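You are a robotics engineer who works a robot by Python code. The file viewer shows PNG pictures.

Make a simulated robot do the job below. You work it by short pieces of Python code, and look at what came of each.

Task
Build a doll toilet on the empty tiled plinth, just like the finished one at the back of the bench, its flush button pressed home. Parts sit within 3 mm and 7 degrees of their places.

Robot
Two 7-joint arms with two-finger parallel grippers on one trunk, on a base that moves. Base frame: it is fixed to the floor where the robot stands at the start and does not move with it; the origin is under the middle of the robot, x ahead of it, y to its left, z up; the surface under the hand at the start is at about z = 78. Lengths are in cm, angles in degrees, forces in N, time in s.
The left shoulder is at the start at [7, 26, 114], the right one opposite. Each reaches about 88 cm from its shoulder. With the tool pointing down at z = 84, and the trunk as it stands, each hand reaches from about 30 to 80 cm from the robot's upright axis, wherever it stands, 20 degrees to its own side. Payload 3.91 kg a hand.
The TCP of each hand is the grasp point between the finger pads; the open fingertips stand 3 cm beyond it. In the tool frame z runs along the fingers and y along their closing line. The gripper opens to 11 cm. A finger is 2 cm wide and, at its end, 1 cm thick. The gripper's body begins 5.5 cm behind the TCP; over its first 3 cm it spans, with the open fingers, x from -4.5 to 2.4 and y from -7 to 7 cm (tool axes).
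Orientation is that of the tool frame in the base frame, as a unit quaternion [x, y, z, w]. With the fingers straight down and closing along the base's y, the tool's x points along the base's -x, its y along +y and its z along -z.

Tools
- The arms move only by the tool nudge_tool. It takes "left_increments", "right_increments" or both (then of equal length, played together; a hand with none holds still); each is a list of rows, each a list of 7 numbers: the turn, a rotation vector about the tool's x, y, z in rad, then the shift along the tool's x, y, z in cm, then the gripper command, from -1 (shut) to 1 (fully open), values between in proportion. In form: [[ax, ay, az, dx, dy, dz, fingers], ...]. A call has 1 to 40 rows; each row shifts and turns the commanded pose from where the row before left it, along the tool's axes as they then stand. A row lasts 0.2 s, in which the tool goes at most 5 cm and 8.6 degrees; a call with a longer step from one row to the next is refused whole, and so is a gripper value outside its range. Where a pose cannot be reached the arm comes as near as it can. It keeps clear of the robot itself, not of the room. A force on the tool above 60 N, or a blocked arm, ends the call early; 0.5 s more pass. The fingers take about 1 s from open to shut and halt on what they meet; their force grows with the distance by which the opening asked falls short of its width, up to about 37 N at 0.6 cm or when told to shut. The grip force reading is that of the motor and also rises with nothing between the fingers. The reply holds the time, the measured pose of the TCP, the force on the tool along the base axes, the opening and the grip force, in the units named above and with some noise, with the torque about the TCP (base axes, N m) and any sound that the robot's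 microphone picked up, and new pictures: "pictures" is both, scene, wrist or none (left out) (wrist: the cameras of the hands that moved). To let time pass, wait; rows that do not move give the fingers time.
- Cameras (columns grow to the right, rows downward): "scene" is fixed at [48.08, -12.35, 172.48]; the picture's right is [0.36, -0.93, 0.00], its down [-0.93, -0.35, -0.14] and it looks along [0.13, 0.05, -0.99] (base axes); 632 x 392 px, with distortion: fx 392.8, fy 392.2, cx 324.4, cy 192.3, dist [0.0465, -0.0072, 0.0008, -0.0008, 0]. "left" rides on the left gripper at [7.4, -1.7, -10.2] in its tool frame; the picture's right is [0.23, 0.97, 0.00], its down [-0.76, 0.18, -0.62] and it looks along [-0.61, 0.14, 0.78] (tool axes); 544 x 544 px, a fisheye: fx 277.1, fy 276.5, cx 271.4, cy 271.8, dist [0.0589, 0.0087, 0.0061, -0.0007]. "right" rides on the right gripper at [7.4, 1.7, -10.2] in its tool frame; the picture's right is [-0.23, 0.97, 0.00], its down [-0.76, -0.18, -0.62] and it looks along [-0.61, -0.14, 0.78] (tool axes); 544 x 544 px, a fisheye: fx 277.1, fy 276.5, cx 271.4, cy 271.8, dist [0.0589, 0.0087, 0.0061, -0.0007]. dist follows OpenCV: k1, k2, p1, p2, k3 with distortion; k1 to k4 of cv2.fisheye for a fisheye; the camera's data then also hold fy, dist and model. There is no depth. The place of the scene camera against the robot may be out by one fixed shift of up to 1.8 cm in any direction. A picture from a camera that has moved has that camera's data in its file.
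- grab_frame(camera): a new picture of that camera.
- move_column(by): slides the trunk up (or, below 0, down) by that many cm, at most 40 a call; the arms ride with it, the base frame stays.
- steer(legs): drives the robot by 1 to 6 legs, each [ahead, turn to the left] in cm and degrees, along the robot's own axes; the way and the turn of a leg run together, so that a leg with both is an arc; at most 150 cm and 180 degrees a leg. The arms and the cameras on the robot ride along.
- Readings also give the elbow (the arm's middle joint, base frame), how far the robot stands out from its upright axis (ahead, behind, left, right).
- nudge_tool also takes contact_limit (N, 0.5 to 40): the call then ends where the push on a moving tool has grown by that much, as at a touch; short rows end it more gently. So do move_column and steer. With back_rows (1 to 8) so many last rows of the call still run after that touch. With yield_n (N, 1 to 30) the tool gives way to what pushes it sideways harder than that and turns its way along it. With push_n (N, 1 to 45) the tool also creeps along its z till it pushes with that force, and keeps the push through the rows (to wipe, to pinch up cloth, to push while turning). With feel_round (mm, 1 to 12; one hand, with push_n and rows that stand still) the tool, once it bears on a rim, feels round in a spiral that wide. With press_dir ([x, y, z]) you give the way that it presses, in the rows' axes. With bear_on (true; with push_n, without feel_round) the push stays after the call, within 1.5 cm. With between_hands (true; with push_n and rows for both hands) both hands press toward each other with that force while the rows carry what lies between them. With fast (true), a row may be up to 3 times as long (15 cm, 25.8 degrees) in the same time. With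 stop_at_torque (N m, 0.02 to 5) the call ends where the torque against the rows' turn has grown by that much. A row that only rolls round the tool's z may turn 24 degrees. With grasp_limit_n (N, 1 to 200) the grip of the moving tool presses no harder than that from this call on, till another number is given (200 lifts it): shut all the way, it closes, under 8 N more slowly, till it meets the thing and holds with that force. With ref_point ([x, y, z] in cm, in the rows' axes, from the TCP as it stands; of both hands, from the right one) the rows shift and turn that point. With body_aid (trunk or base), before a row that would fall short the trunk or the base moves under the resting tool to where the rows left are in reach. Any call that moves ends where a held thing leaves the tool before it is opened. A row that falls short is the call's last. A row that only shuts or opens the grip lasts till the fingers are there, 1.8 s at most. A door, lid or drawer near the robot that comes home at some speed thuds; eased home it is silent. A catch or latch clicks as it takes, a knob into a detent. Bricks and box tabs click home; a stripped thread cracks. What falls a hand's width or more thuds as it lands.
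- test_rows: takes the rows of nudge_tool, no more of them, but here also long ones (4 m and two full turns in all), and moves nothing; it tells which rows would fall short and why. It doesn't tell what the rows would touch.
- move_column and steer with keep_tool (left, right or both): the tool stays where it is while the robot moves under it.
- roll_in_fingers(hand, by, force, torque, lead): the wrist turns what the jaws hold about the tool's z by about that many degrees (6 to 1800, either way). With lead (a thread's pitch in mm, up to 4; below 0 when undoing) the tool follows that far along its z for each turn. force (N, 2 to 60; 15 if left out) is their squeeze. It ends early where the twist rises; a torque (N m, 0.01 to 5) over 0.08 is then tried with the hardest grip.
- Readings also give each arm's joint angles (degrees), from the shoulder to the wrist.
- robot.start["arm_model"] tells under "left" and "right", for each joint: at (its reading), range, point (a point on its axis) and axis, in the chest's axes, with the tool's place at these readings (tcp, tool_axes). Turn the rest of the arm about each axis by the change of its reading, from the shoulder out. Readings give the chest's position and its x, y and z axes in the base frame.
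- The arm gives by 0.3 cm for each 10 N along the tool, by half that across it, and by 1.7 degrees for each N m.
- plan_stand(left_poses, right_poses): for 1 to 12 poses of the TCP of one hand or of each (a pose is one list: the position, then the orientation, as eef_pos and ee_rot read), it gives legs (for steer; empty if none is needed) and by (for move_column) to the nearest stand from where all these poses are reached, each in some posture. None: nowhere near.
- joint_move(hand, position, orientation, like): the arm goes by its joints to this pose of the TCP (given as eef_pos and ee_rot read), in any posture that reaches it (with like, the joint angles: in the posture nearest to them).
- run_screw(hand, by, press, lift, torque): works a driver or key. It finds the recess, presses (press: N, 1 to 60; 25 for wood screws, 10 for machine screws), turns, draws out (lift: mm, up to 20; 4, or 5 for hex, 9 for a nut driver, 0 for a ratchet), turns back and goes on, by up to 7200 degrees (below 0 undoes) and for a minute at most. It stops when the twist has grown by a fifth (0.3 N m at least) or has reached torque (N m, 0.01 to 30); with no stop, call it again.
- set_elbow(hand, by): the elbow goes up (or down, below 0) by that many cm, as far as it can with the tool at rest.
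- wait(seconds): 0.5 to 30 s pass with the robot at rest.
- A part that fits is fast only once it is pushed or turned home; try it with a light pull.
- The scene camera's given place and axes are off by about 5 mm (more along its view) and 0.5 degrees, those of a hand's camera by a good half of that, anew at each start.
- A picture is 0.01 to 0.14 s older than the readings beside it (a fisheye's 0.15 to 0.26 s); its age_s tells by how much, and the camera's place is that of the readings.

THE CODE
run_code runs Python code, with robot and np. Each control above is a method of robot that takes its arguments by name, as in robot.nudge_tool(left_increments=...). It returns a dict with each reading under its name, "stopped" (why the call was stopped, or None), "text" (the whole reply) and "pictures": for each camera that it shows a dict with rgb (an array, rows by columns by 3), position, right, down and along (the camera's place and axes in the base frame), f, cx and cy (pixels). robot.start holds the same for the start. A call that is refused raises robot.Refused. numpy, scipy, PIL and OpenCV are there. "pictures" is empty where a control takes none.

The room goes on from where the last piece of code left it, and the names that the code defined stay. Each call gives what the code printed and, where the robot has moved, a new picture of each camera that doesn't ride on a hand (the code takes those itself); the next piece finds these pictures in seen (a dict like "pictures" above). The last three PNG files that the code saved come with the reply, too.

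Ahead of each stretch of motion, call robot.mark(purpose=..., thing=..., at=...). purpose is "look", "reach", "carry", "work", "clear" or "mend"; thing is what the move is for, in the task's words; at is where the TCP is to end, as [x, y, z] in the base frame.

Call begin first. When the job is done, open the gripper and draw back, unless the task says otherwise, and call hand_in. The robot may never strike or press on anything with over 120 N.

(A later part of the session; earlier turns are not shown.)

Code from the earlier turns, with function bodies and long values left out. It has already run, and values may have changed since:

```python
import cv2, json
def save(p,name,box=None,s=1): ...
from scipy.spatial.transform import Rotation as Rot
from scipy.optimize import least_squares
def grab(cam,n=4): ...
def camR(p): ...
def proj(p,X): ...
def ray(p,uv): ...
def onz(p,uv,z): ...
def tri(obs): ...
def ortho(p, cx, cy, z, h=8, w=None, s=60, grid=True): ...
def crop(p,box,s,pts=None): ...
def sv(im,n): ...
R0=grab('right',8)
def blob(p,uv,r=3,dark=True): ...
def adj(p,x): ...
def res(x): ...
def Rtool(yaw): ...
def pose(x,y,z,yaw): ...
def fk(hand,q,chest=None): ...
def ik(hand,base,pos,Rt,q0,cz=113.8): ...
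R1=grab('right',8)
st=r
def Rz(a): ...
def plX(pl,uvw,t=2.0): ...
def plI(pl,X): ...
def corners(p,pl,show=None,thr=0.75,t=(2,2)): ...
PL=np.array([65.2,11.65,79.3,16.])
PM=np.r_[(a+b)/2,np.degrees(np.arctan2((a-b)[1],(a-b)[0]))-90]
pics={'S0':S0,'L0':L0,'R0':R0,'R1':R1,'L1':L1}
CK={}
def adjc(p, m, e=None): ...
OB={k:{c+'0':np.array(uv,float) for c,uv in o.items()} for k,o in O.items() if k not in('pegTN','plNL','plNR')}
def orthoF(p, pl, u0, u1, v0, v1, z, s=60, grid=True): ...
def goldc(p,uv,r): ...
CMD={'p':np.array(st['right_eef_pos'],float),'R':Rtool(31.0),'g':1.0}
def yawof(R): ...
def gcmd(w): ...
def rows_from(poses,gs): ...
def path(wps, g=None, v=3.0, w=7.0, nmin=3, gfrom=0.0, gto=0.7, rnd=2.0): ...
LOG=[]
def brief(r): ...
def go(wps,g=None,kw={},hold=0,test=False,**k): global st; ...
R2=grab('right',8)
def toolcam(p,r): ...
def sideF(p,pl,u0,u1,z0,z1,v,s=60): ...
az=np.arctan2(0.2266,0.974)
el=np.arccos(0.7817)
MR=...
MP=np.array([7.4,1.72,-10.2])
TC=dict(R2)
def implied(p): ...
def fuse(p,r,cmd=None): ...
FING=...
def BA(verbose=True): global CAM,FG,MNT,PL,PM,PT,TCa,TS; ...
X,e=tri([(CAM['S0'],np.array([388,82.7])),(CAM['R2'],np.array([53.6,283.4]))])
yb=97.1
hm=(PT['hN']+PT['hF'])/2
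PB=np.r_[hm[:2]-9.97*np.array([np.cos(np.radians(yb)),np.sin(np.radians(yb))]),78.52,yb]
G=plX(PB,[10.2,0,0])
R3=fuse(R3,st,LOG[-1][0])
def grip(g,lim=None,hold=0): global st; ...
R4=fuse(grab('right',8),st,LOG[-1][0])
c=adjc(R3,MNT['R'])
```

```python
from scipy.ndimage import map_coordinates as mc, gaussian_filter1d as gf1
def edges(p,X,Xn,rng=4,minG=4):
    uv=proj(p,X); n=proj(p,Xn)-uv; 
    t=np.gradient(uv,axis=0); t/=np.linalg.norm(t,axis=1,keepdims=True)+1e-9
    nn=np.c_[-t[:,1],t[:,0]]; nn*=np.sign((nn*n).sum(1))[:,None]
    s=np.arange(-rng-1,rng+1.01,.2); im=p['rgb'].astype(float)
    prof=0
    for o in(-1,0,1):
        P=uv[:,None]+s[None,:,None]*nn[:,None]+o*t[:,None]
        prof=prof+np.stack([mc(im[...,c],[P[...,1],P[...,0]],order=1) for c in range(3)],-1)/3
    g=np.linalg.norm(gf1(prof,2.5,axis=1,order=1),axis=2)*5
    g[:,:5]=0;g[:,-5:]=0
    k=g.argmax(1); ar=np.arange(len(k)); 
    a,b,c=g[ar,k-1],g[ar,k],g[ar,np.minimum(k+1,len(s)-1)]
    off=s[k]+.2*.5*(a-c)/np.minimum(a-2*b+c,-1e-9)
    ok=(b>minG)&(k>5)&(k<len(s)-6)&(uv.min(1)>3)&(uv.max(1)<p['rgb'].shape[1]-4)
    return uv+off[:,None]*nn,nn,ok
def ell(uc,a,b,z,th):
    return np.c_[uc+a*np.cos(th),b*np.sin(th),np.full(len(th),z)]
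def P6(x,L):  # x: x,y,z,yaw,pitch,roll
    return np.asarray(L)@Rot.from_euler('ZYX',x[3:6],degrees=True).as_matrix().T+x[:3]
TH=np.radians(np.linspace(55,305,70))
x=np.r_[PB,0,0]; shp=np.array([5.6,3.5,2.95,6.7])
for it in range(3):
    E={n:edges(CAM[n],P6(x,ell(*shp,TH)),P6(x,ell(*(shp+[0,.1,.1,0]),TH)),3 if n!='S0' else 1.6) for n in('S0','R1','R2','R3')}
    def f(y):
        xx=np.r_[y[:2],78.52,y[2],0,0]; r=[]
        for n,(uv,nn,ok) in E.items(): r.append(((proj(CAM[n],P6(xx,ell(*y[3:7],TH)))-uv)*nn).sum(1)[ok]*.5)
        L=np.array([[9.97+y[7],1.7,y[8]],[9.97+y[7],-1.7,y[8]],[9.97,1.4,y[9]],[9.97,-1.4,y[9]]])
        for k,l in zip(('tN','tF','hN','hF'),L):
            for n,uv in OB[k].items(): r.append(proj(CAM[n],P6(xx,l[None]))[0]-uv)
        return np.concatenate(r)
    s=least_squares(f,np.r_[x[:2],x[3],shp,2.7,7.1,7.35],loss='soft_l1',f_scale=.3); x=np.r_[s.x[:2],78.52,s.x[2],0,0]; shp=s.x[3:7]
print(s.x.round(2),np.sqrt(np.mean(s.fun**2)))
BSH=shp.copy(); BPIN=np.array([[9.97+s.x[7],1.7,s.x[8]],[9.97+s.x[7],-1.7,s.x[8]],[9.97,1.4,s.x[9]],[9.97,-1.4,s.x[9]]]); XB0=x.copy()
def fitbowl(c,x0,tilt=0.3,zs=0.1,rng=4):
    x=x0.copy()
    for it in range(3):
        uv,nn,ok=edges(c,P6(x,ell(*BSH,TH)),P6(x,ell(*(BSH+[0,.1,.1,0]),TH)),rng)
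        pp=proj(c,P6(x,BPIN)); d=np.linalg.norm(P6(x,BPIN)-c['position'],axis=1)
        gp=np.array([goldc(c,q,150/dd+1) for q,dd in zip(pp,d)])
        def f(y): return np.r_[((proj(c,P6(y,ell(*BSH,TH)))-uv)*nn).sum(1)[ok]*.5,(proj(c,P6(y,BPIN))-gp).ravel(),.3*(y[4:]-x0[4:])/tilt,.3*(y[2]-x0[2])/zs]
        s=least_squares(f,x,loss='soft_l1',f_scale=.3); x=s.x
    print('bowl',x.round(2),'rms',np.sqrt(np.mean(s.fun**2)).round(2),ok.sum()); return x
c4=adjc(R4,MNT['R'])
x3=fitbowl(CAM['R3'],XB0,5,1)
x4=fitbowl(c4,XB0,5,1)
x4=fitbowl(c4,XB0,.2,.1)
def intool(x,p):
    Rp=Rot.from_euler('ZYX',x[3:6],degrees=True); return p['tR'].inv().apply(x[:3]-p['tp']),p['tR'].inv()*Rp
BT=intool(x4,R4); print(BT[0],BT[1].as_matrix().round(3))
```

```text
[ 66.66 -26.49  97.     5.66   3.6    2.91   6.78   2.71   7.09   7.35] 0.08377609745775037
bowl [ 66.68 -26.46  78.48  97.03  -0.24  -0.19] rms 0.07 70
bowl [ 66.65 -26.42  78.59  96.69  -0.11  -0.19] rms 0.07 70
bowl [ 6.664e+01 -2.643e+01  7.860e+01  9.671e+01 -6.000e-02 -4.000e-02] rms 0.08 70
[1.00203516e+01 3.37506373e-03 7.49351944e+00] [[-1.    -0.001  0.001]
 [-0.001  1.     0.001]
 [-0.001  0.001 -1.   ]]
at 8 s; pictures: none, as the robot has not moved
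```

```python
T=plX(PL,[10.02,0,7.49]); print(T)
robot.mark(purpose='carry',thing='toilet bowl',at=list(T))
p0=CMD['p']
wp=[(p0[0],p0[1],91.0,CMD['yaw']),(T[0]-.5,T[1]-2,92,PL[3]+2),(T[0]-.1,T[1],88.5,PL[3])]
go(wp,test=True)
go(wp,v=2.6,w=6)
R5=fuse(grab('right',8),st,LOG[-1][0]); L5=grab('left',6)
save(R5,'r.png',None,2); sv(crop(L5,(0,130,150,290),6),'l.png')
```

```text
[75.04639165 13.96086659 86.80123215]
18 every row is in reach
t 11.9 pos [73.31, 7.38, 91.84] yaw 29.8 z-axis [0.004 0.001] F [0.3, 0.1, -0.6] M [0.02, -0.01, -0.01] w 0.0 ff 0.1 q [108.3, 30.0, -116.8, 84.1, -74.3, 17.3, 144.0] stopped stopped in row 17 (right hand): the held thing left the tool; the commanded pose is now the measured one
  >> right joints allow a turn about the tool's z of: [30.0, -320.0]
  >> stopped in row 17 (right hand): the held thing left the tool; the commanded pose is now the measured one
  meas-cmd [-1.64 -6.58  3.34]
implied [73.39  7.17 91.97] 29.78 [0.0015 0.0003] read [73.31  7.38 91.84] 29.8 fused [73.88  9.5  90.77]
at 12 s; pictures: scene, r.png, l.png
```

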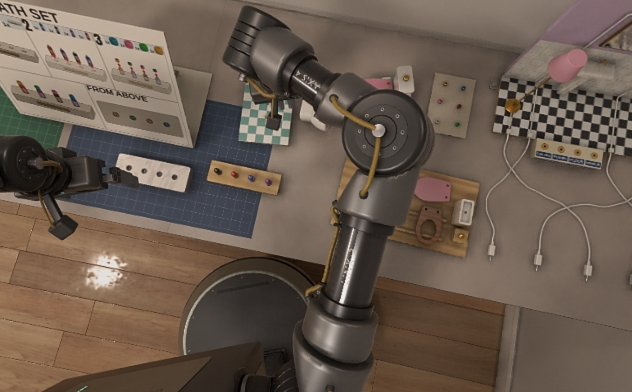

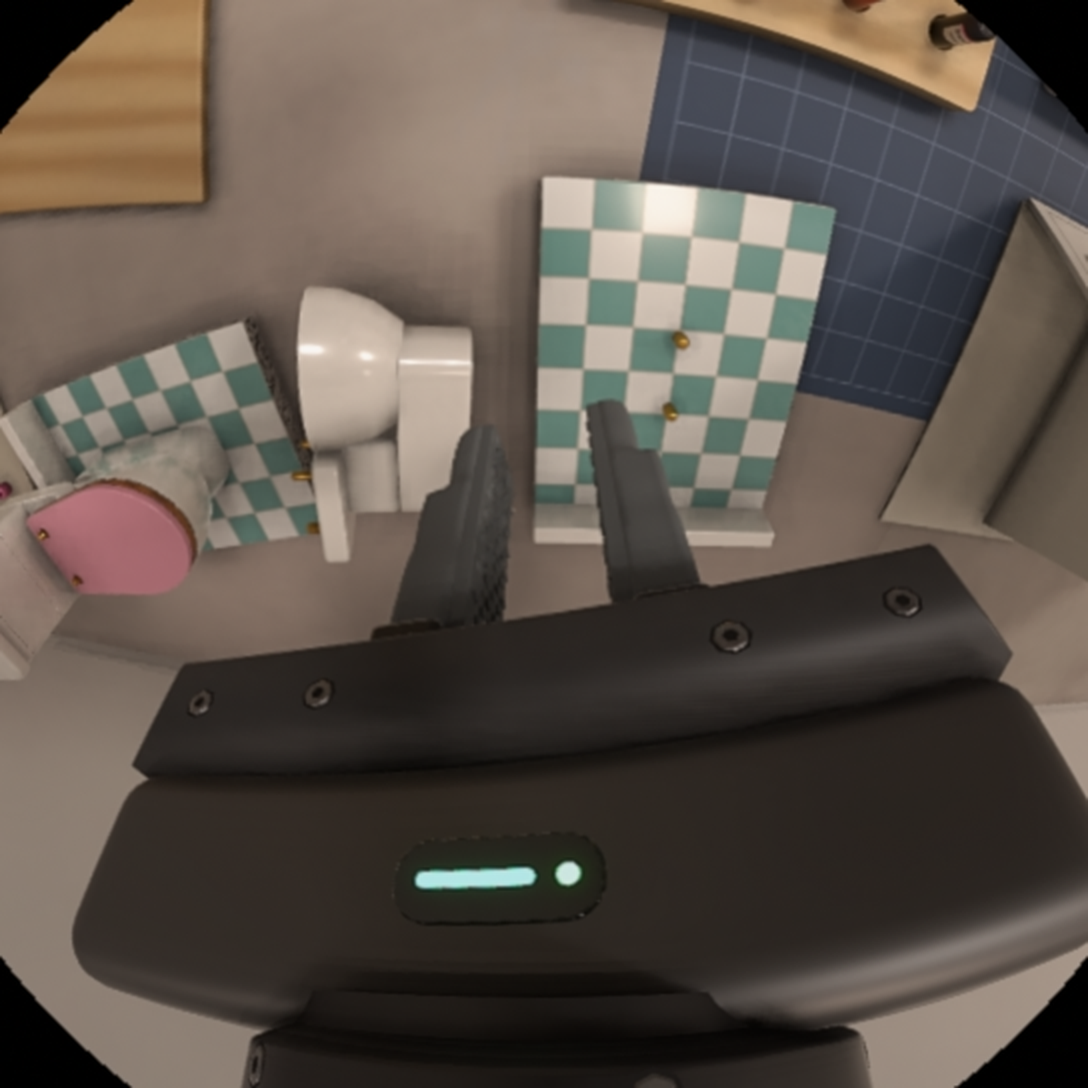

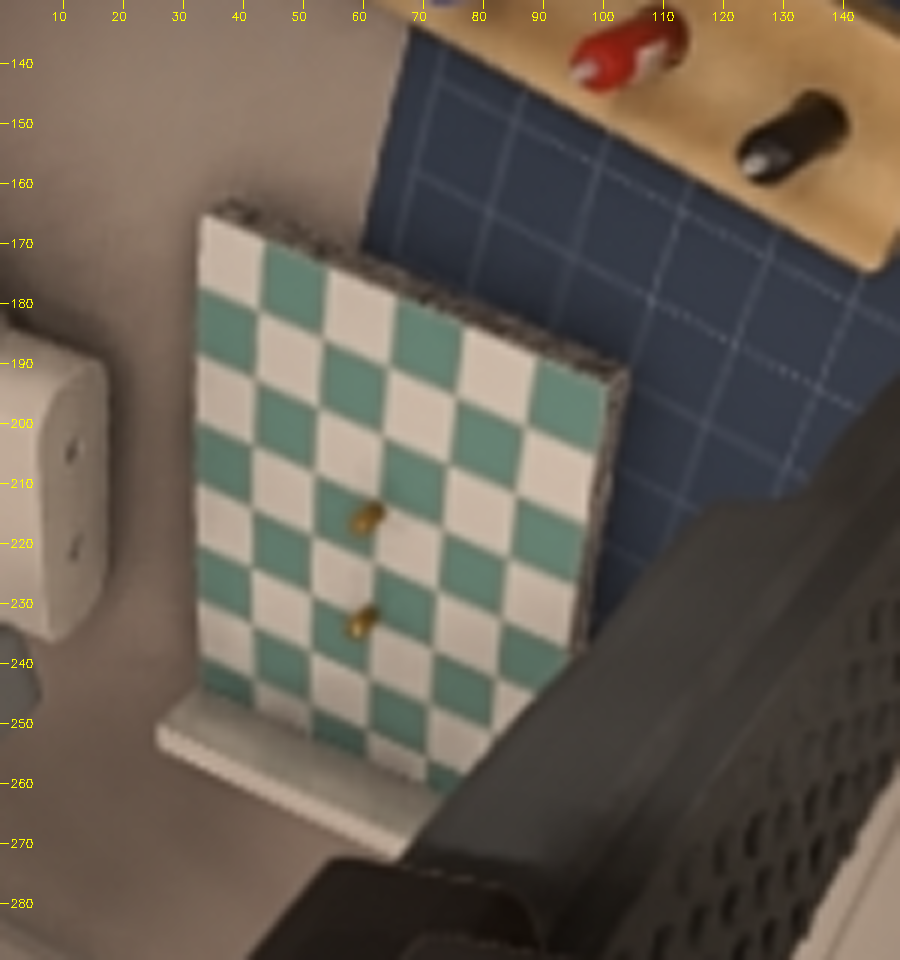

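```python
print(st['text'])
R5b=grab('right',8); S5=grab('scene',6); L5=grab('left',6)
print(R5b['age_s'],np.abs(R5b['rgb'].astype(int)-R5['rgb']).max())
R5=fuse(R5b,st)
CMD.update(p=R5['tp'].copy(),R=R5['tR'],yaw=yawof(R5['tR']),g=-1)
c=adjc(R5,MNT['R'])
for k,pl in (('P',PL),('M',PM)):
    cc=corners(c,pl,thr=.93); d=np.array([v[0]-proj(c,plX(pl,[2*i,2*j,0])) for (i,j),v in cc.items()]); print(k,len(cc),d.mean(0).round(1),d.std(0).round(1))
    cc=corners(CAM['S0']|{'rgb':S5['rgb']},pl,thr=.93)
    if cc: d=np.array([v[0]-proj(CAM['S0'],plX(pl,[2*i,2*j,0])) for (i,j),v in cc.items()]); print('scene',k,len(cc),d.mean(0).round(1),d.std(0).round(1))
sv(crop(R5,(110,130,280,295),6),'a.png')
sv(ortho(c,76,1,80.5,h=11,w=12,s=45),'b.png')
sv(crop(S5,(230,55,430,155),6),'c.png')
```

```text
clock: 11.9
left_eef_pos: [43.53, 30.22, 102.8]
left_ee_rot: [-0.267, 0.964, 0.001, 0.001]
left_contact_force: [0.5, 0.3, -0.6]
left_moment: [0.02, 0.0, 0.03]
left_grip_width: 11.01
left_finger_force: 0.1
left_joint angles: [120.9, 9.4, -101.7, 107.9, -74.2, 27.0, -171.0]
left_elbow: [26.64, 47.7, 132.88]
right_eef_pos: [73.31, 7.38, 91.84]
right_ee_rot: [-0.257, 0.966, 0.0, 0.002]
right_contact_force: [0.3, 0.1, -0.6]
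right_moment: [0.02, -0.01, -0.01]
right_grip_width: 0.0
right_finger_force: 0.1
right_joint angles: [108.3, 30.0, -116.8, 84.1, -74.3, 17.3, 144.0]
right_elbow: [63.65, -14.12, 123.45]
right joints allow a turn about the tool's z of: [30.0, -320.0]
trunk travel left (down, up): [-65.1, 28.9]
robot x, y, heading: [7.74, 2.01, 31.1]
stands out: [64.4, 28.4, 35.5, 51.0]
chest position: [7.61, 2.0, 114.02]
chest axes: [[0.8574, 0.5147, 0.001], [-0.5147, 0.8574, 0.0017], [0.0001, -0.002, 1.0]]
stopped in row 17 (right hand): the held thing left the tool; the commanded pose is now the measured one
0.162 5
implied [73.39  7.17 91.97] 29.78 [0.0015 0.0003] read [73.31  7.38 91.84] 29.8 fused [73.35  7.27 91.91]
P 25 [-4.3  0.2] [0.5 0.3]
scene P 15 [-0.  0.] [0.1 0.1]
M 16 [-2.5  1.4] [0.4 0.2]
at 12 s; pictures: a.png, b.png, c.png
```

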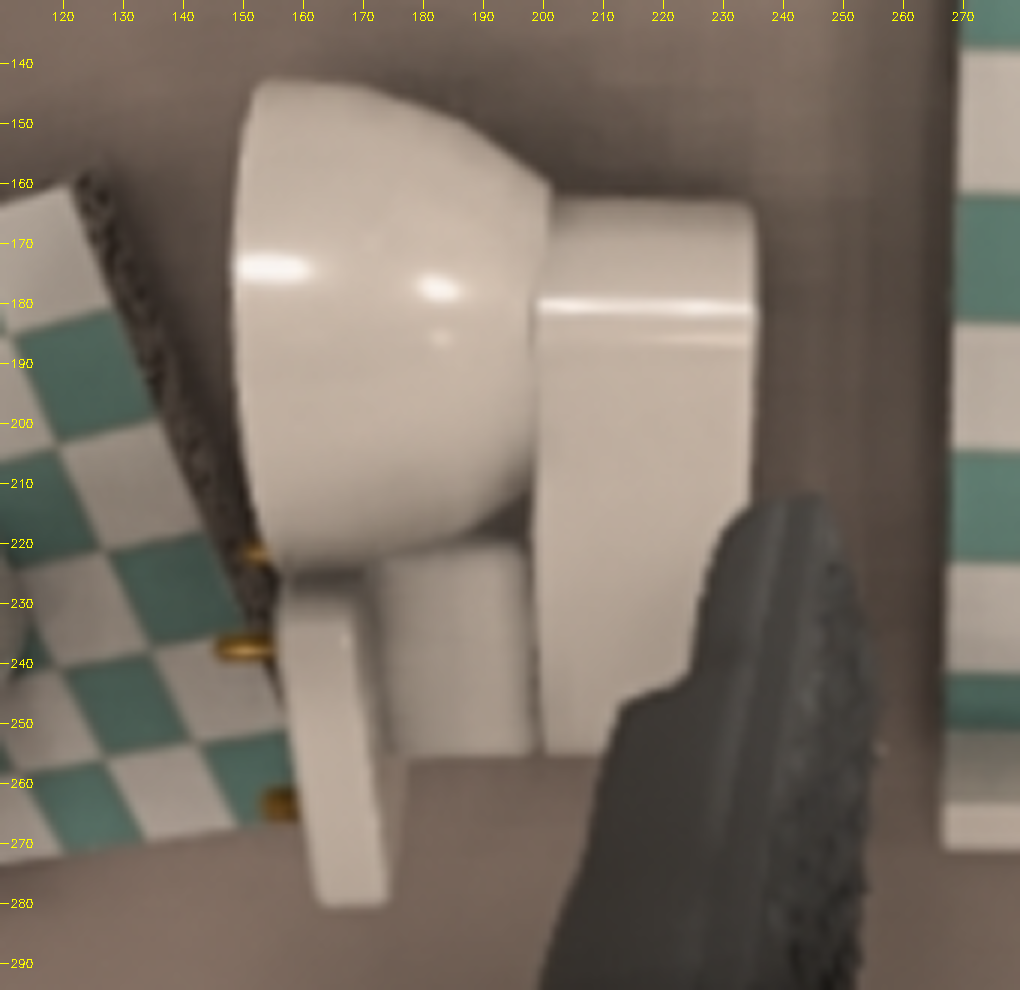

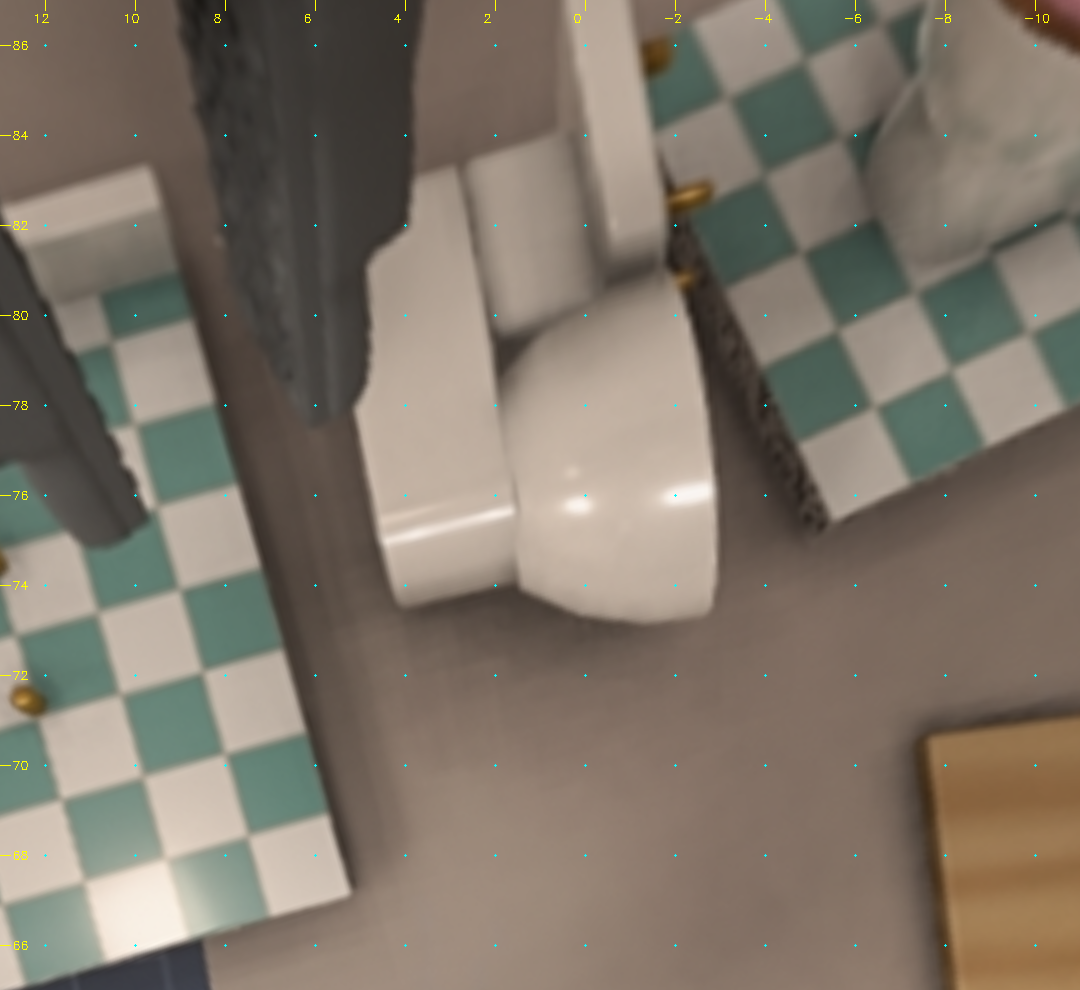

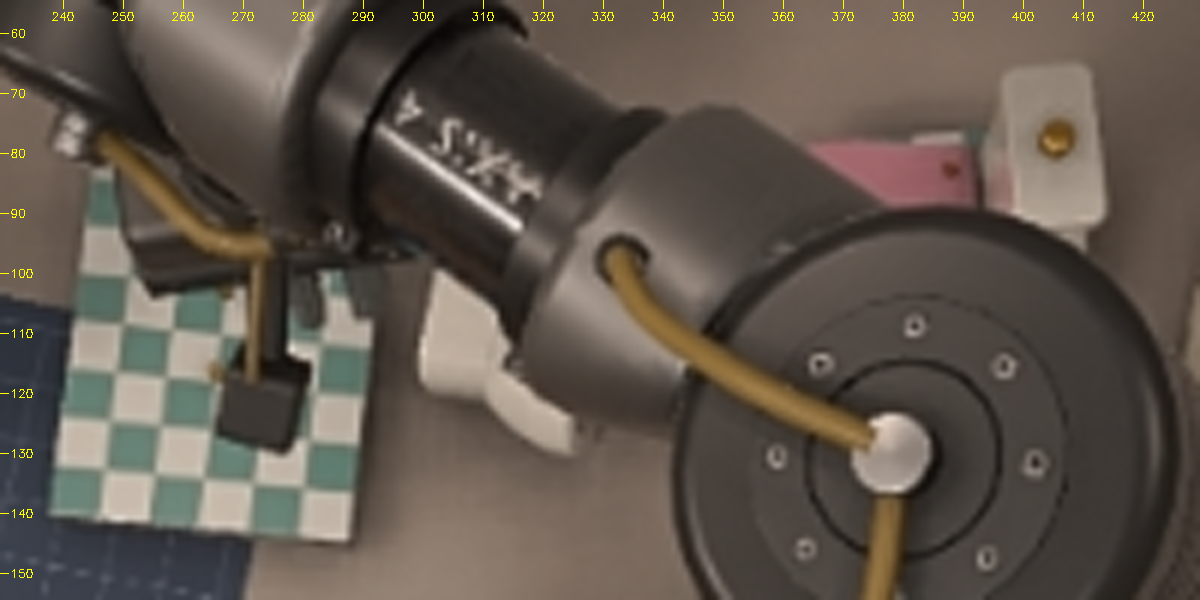

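```python
st=robot.wait(seconds=1.0); brief(st)
R5=fuse(grab('right',8),st); L5=grab('left',6); S5=grab('scene',6)
CMD.update(p=R5['tp'].copy(),R=R5['tR'],yaw=yawof(R5['tR']),g=-1)
c=adjc(R5,MNT['R'])
for k,pl in (('P',PL),('M',PM)):
    cc=corners(c,pl,thr=.93); d=np.array([v[0]-proj(c,plX(pl,[2*i,2*j,0])) for (i,j),v in cc.items()]); print(k,len(cc),d.mean(0).round(1),d.std(0).round(1))
sv(crop(R5,(110,130,280,295),6),'a.png')
sv(crop(L5,(0,150,110,280),7),'b.png')
sv(crop(S5,(230,55,430,155),6),'c.png')
```

```text
t 12.9 pos [73.21, 7.47, 92.01] yaw 29.8 z-axis [-0.002  0.001] F [-0.4, 1.1, -1.1] M [0.02, -0.01, 0.01] w 0.0 ff 19.2 q [108.3, 30.2, -116.7, 84.2, -74.2, 17.4, 144.0] stopped None
implied [73.38  7.35 91.9 ] 29.66 [-0.      0.0015] read [73.21  7.47 92.01] 29.77 fused [73.3   7.41 91.96]
P 29 [-1.5  0.2] [0.2 0.1]
M 16 [-1.2  0.3] [0.2 0.2]
at 13 s; pictures: scene, a.png, b.png, c.png
```

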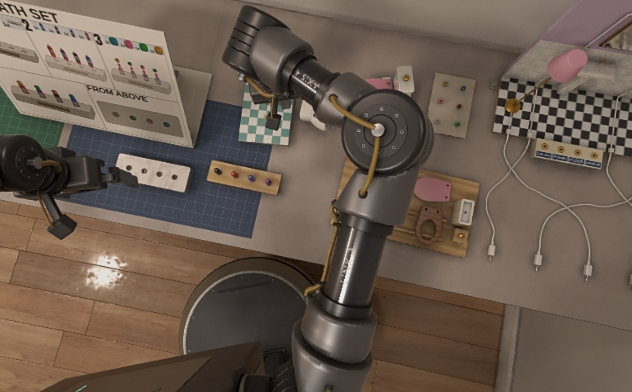

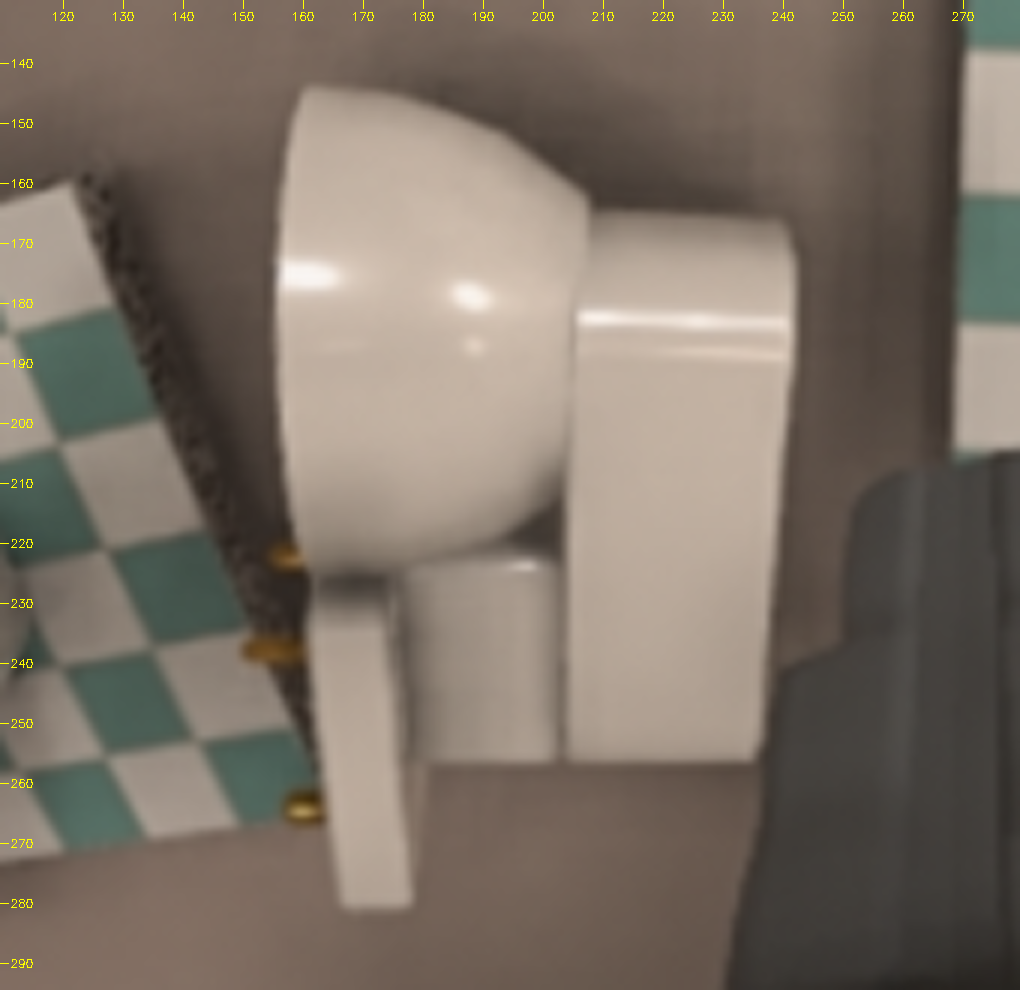

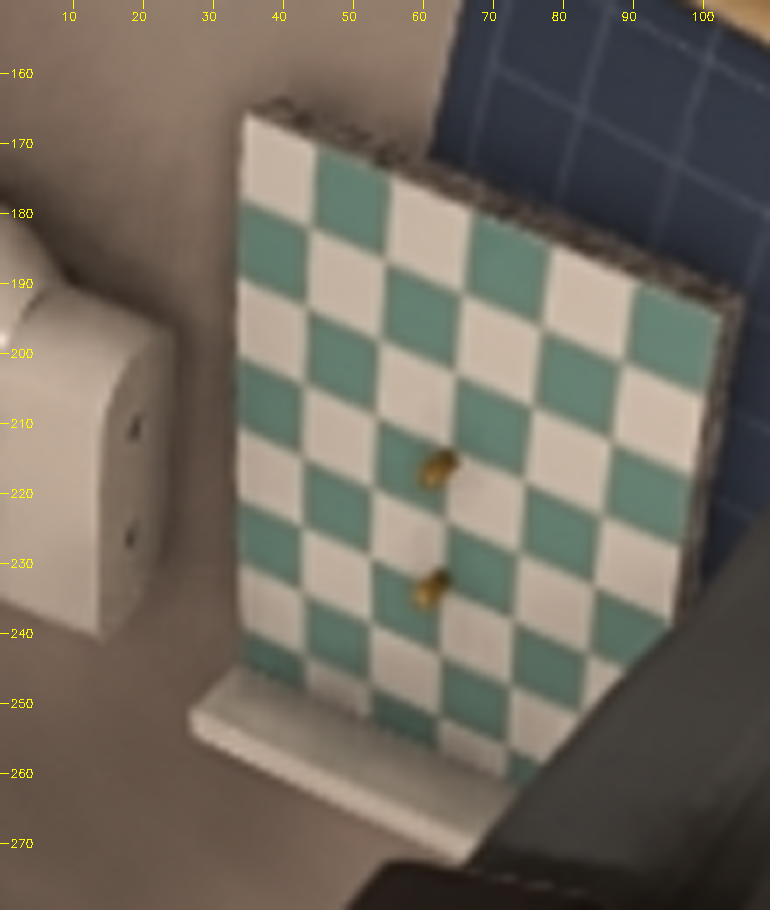

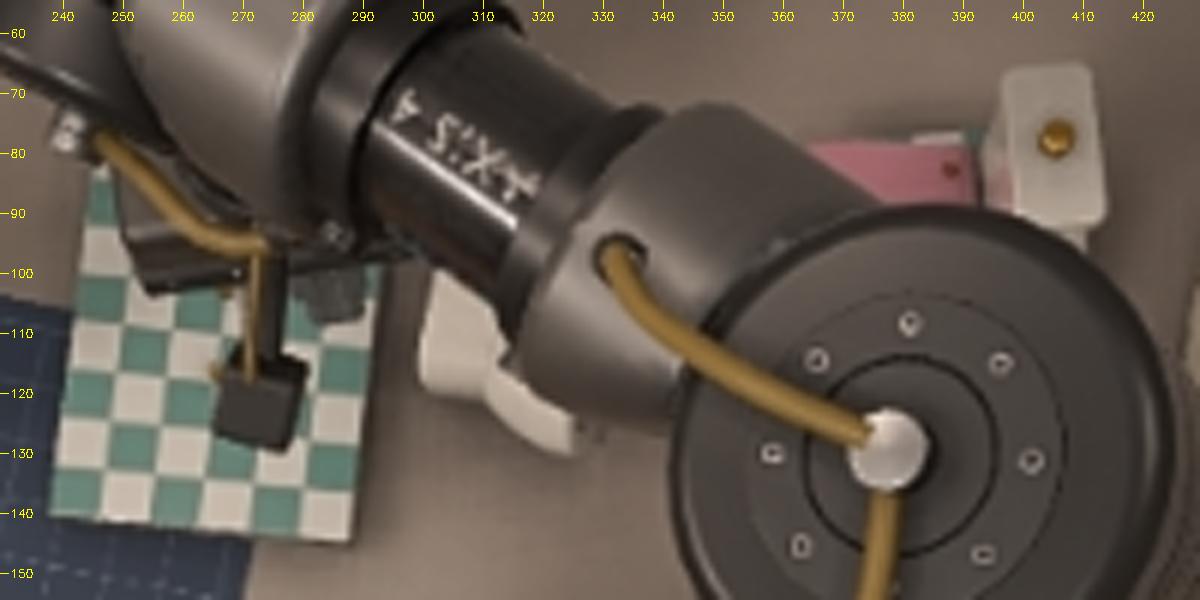

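```python
pics['R5']=R5; pics['L5']=L5
CK['R5','P']=corners(c,PL,thr=.93); CK['R5','M']=corners(c,PM,thr=.93); CK['L5','P']=corners(adjc(L5,MNT['L']),PL,thr=.93)
BA()
c5=CAM['R5']; l5=CAM['L5']; s5=CAM['S0']|{'rgb':S5['rgb']}
print()
for uv in [(362.2,183.5)]: pass
for nm_,a in {'peg1':{'S0':(265.3,116.3),'R1':(362.2,183.5),'L0':(279.2,309.3),'L1':(62.8,217.5),'R5':(342,170)},'peg2':{'S0':(267,102.7),'R1':(357,206),'L1':(62,234),'R5':(336.5,206)}}.items():
    X,e=tri([(CAM[c],goldc(pics[c],uv,{'S0':3,'R5':7}.get(c,4.5))) for c,uv in a.items()]); print(nm_,plI(PL,X).round(2),e)
def rrect(u0,u1,hv,r,z,n=10):
    P=[]
    for (cu,cv,a0) in((u1-r,hv-r,0),(u0+r,hv-r,90),(u0+r,-hv+r,180),(u1-r,-hv+r,270)):
        a=np.radians(np.linspace(a0,a0+90,n)); P.append(np.c_[cu+r*np.cos(a),cv+r*np.sin(a),np.full(n,z)])
    P=np.vstack(P); return np.vstack([P,P[:1]])
def overlay(p,box,s,curves,col=(0,255,0)):
    im=crop(p,box,s).copy()
    for Cv in curves:
        Cv=np.asarray(Cv,float)
        if len(Cv)>1: Cv=np.vstack([np.linspace(a,b,4) for a,b in zip(Cv[:-1],Cv[1:])])
        uv=(proj(p,Cv)-box[:2]+.5)*s-.5
        if len(uv)==1: cv2.circle(im,tuple(int(t) for t in uv[0]),2,col,-1)
        else: cv2.polylines(im,[np.round(uv*8).astype(np.int32)],False,col,1,cv2.LINE_AA,3)
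    return im
hl=[blob(L5,(18.7,210.7),2.5),blob(L5,(18.2,226.2),2.5)]
TH2=np.radians(np.linspace(110,250,25))
def f(x):
    r=[(proj(c5,P6(x,[[9.97,1.4,7.95],[9.97,-1.4,7.95],[12.68,1.7,7.5]]))-[[149.8,238],[154.3,222],[156.5,264]]).ravel()*.5,
       (proj(l5,P6(x,[[6.28,0,0],[9.68,0,0]]))-hl).ravel(),
       (proj(c5,P6(x,[[14.1,2.6,6.78],[14.1,2.6,5.78]]))-[[166.3,281],[178.2,281]]).ravel()*.3,
       [(P6(x,[[5.66,-2.91,6.78]])[0,2]-P6(x,[[6,-1.8,0]])[0,2])*5,(P6(x,[[6,-1.8,0]])[0,2]-P6(x,[[10,-1.8,0]])[0,2])*5]]
    return np.concatenate(r)
s=least_squares(f,[70,3.5,80,13,0,80]); XF=s.x; print(XF.round(2),s.fun.round(1)); print('low',P6(XF,[[5.66,-2.91,6.78],[6,-1.8,0],[12,-2.8,6.78]]).round(2))
FT=dict(u0=4,u1=12,hv=1.8,r=1.4,h=3.0)
def bowlcurves(x):
    L=[ell(*BSH,np.linspace(0,6.3,60)),rrect(8.7,14.2,2.8,.5,6.78),rrect(8.7,14.2,2.8,.5,5.78),rrect(FT['u0'],FT['u1'],FT['hv'],FT['r'],0),rrect(FT['u0'],FT['u1'],FT['hv'],FT['r'],FT['h']),[[6.28,0,0]],[[9.68,0,0]]]
    for v in(-1,1): L+=[[[9.97,1.4*v,6.78],[9.97,1.4*v,7.95]],[[12.68,1.7*v,6.78],[12.68,1.7*v,7.5]]]
    return [P6(x,l) for l in L]
sv(overlay(c5,(130,130,270,295),6,bowlcurves(XF)),'a.png')
sv(np.hstack([overlay(l5,(0,170,60,260),10,bowlcurves(XF)),overlay(s5,(285,65,345,155),10,bowlcurves(XF))]),'b.png')
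sv(overlay(CAM['R3'],(0,180,160,360),6,bowlcurves(np.r_[PM,0,0])),'c.png')
```

```text
fing [[-0.5, -0.2], [0.1, 0.7], [0.1, 0.3], [0.3, -0.5]]
fing [[0.2, -0.1], [0.4, 0.4], [-0.1, 0.1], [-0.7, -0.5]]
S0 P 0.13; S0 M 0.1; L0 P 0.09; R1 P 0.13; R1 M 0.17; L1 P 0.15; R2 M 0.17; R3 M 0.19; R5 P 0.1; R5 M 0.14; L5 P 0.15; 
S [-0.69 -0.75  1.48 -0.53 -0.26 -0.02]
L [-0.19 -0.05  0.58  0.08 -0.06  0.05]
R [-0.12  0.33  0.02 -0.41  0.07 -0.22]
L0 [ 0.16  0.02 -0.1  -0.01 -0.06  0.05]
R0 [-0.02 -0.01  0.01 -0.01  0.02  0.03]
R1 [-0.02 -0.06  0.06  0.01 -0.02  0.05]
L1 [-0.09 -0.16  0.03 -0.06  0.01 -0.1 ]
R2 [ 0.    0.03  0.03  0.03 -0.05 -0.42]
R3 [ 0.02  0.01 -0.04 -0.    0.05  0.01]
R5 [-0.03  0.05 -0.01  0.06  0.01  0.03]
L5 [ 0.05  0.03 -0.01  0.02  0.06  0.02]
PL [65.4  11.27 79.34 15.26] PM [ 81.13  -3.25  79.34 -64.45] FG [0.978 2.96  0.095] cam in tool [  7.16   1.54 -10.39]
tlid [ 57.91 -18.    79.86]; seatA [ 64.17 -30.13  79.93]; seatB [ 64.57 -32.89  79.95]; pinkN [ 68.67 -33.8   79.12]; pinkF [ 71.4  -33.12  79.15]; tank [ 66.06 -37.81  83.33]; button [ 61.06 -39.15  81.39]; trayNL [ 53.01 -10.56  78.56]; trayFL [70.77 -8.4  78.54]; trayFR [ 74.66 -40.18  78.67]; rackNL [52.28 20.21 79.47]; rackFL [57.15 21.   79.41]; rackFR [59.86  4.3  79.13]; rackNR [54.95  3.53 79.17]; h1 [48.5  37.83 80.31]; h2 [49.08 34.28 80.29]; h3 [49.67 30.74 80.27]; h4 [50.25 27.19 80.26]; tN [ 63.43 -14.15  85.64]; tF [ 66.82 -13.71  85.61]; hN [ 64.05 -16.79  85.88]; hF [ 66.84 -16.45  85.89]; 
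peg1 [6.3  0.01 0.44] [array([ 0. , -0.1]), array([-0. , -0.1]), array([ 0.1, -0.1]), array([-0.1,  0.1]), array([ 0.1, -0.1])]
peg2 [ 9.71 -0.02  0.43] [array([-0.1, -0. ]), array([-0.1, -0.1]), array([-0.,  0.]), array([-0., -0.])]
[69.79  4.4  80.1   9.5   0.48 80.55] [-0.2 -0.1  0.3 -0.1  0.5  0.  -0.  -0.1  0.1 -0.  -0.2  0.3 -0.6  0.3
  0.1  0.2]
low [[76.54 -1.73 78.29]
 [75.74  5.1  78.27]
 [82.79 -0.67 78.35]]
at 13 s; pictures: a.png, b.png, c.png
```

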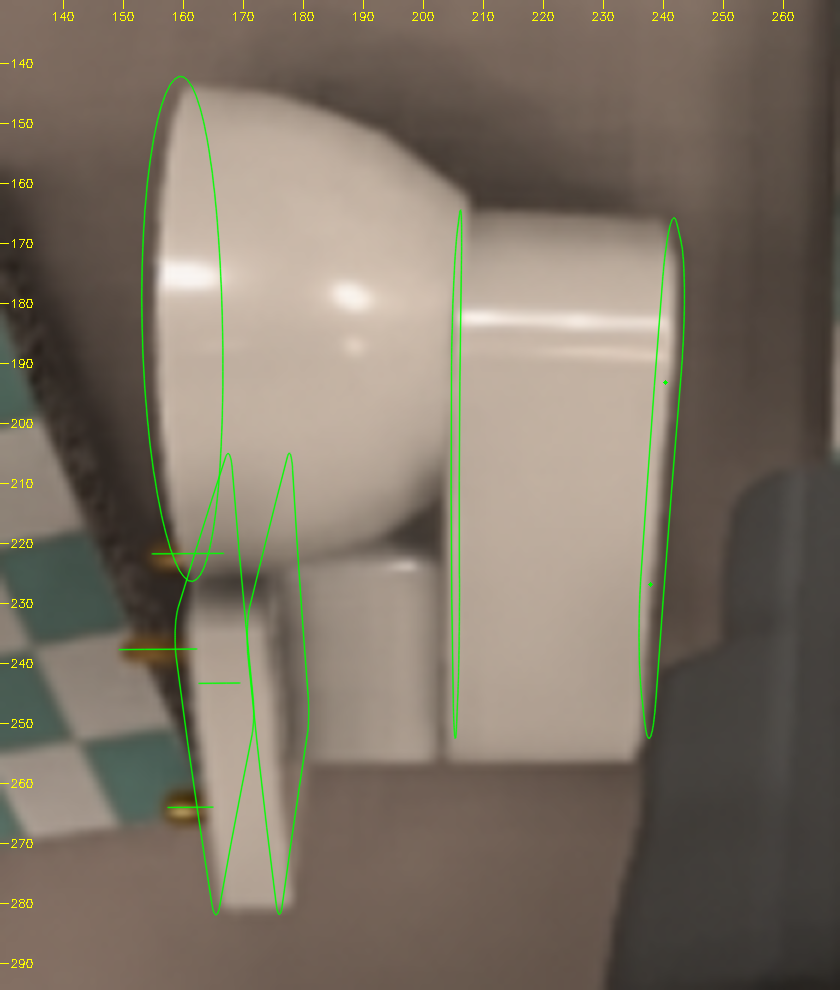

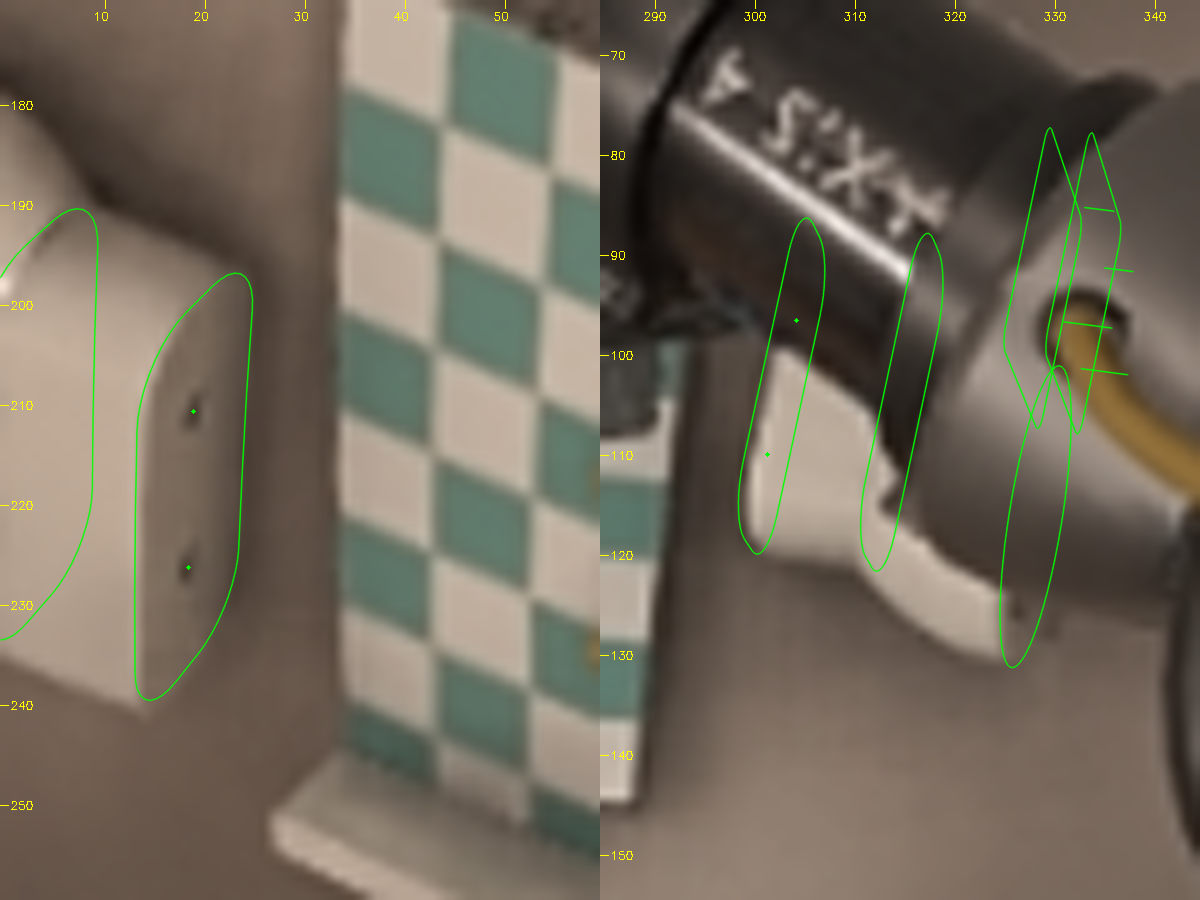

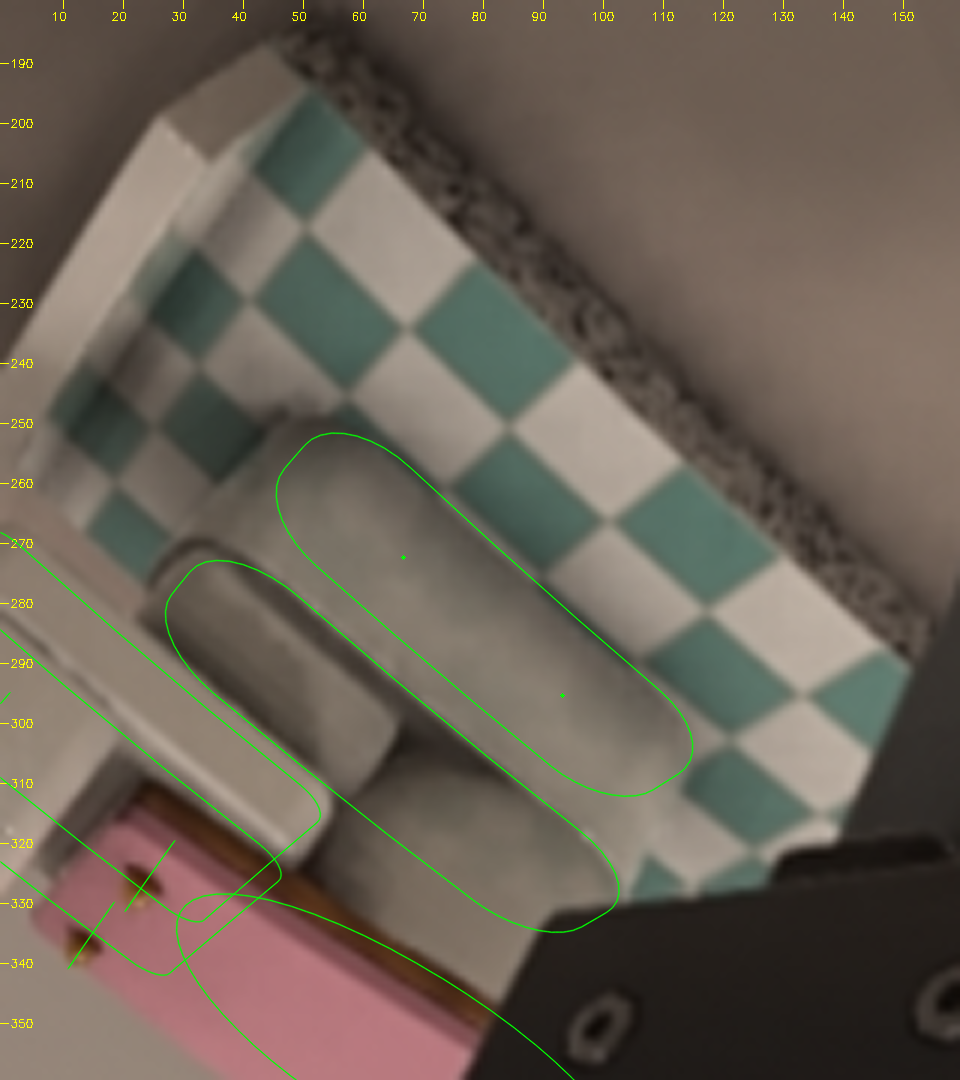

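```python
def rrect2(u0,u1,hv,rf,rr,z,n=14):
    P=[]
    for (cu,cv,a0,r) in((u1-rr,hv-rr,0,rr),(u0+rf,hv-rf,90,rf),(u0+rf,-hv+rf,180,rf),(u1-rr,-hv+rr,270,rr)):
        a=np.radians(np.linspace(a0,a0+90,n)); P.append(np.c_[cu+r*np.cos(a),cv+r*np.sin(a),np.full(n,z)])
    P=np.vstack(P); P=np.vstack([P,P[:1]]); return np.vstack([np.linspace(a,b,5)[:-1] for a,b in zip(P[:-1],P[1:])]+[P[:1]])
def dcurve(p,X,pts):
    uv=proj(p,X); a=uv[:-1];d=uv[1:]-a; out=[]
    for q in np.asarray(pts,float):
        t=np.clip(((q-a)*d).sum(1)/((d*d).sum(1)+1e-12),0,1); e=q-a-t[:,None]*d; k=(e*e).sum(1).argmin()
        out.append((e[k,0]*d[k,1]-e[k,1]*d[k,0])/(np.linalg.norm(d[k])+1e-12))
    return np.array(out)
XM=np.r_[PM,0,0]
def f(y):
    x=y[:6]; H,u0,u1,hv,rf,rr,h,uh=y[6:]
    fb=rrect2(u0,u1,hv,rf,rr,0); ft=rrect2(u0,u1,hv,rf,rr,h); rim=ell(5.66,3.6,2.91,H,np.linspace(0,2*np.pi,200))
    pb=proj(c5,P6(x,fb)); pt_=proj(c5,P6(x,ft))
    r=[(proj(c5,P6(x,[[9.97,1.4,H+1.17],[9.97,-1.4,H+1.17],[12.68,1.7,H+.75]]))-[[149.8,238],[154.3,222],[156.5,264]]).ravel()*[.2,1,.2,1,.2,1],
       (proj(l5,P6(x,[[uh-1.7,0,0],[uh+1.7,0,0]]))-hl).ravel(),
       dcurve(c5,P6(x,fb),[(241.8,180),(240.3,200),(238.3,230)]), dcurve(c5,P6(x,rim),[(155.7,180),(157,160),(157.6,205)]),
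       [pb[:,1].max()-256.3,pt_[:,1].max()-256.3,pb[:,1].min()-166.2,pt_[:,1].min()-164.3,proj(c5,P6(x,rim))[:,1].min()-144.2],
       dcurve(c5,P6(x,np.linspace([9,2.75,H],[14,2.75,H],20)),[(161.3,236),(165.5,275)]),
       dcurve(c5,P6(x,np.linspace([5,hv,h],[12,hv,h],20)),[(205.7,185),(204,245)]),
       dcurve(l5,P6(x,fb),[(24.4,200),(23.5,222),(14.6,215),(14.2,232),(19.5,234),(17,204)])*.5,
       dcurve(CAM['R3'],P6(XM,fb),[(72,261.5),(90,277),(104,290),(48,251.5),(56,249.5)])*.5,
       dcurve(CAM['R3'],P6(XM,rim),[(49.7,329)])*0,
       [(P6(x,[[5.66,-2.91,H]])[0,2]-P6(x,[[6,-hv,0]])[0,2])*5,(P6(x,[[6,-hv,0]])[0,2]-P6(x,[[10,-hv,0]])[0,2])*5,(uh-8.0)*5,(rf-1.5)*.5,(rr-1.0)*.5]]
    return np.concatenate(r)
s=least_squares(f,np.r_[XF,6.55,3.95,12.3,1.8,1.4,1.0,3.0,8.0],loss='soft_l1',f_scale=.5); print(s.x.round(2)); print(s.fun.round(1))
XF=s.x[:6]; H,u0,u1,hv,rf,rr,hf,uh=s.x[6:]
print('low',P6(XF,[[5.66,-2.91,H],[6,-hv,0],[12,-2.8,H]]).round(2))
def bowlcurves(x):
    L=[ell(5.66,3.6,2.91,H,np.linspace(0,6.3,60)),rrect(8.7,14.15,2.75,.5,H),rrect(8.7,14.15,2.75,.5,H-1),rrect2(u0,u1,hv,rf,rr,0),rrect2(u0,u1,hv,rf,rr,hf),[[6.3,0,0]],[[9.7,0,0]]]
    for v in(-1,1): L+=[[[9.97,1.4*v,H],[9.97,1.4*v,H+1.17]],[[12.68,1.7*v,H],[12.68,1.7*v,H+.75]]]
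    return [P6(x,l) for l in L]
sv(overlay(c5,(130,130,270,295),6,bowlcurves(XF)),'a.png')
sv(overlay(CAM['R2'],(0,170,160,340),6,bowlcurves(XM)),'c.png')
```

```text
[70.09  4.36 79.82  8.7   0.7  79.76  6.55  3.73 12.28  1.75  2.04  1.06
  2.89  8.02]
[ 0.2  0.1  0.3  0.1  0.4 -0.   0.3  0.1  0.2 -0.1 -0.   0.3 -0.4  0.5
  0.3 -0.3 -0.  -0.1 -0.2  0.2 -0.2  0.7  0.1  0.5 -0.6 -0.1  0.1 -0.4
 -0.4 -0.4 -0.2 -0.1 -0.4 -0.1 -0.   0.2  0.   0.1  0.2  0.1  0.3  0. ]
low [[76.71 -1.67 78.05]
 [76.04  4.96 78.02]
 [82.98 -0.69 78.08]]
at 13 s; pictures: a.png, c.png
```

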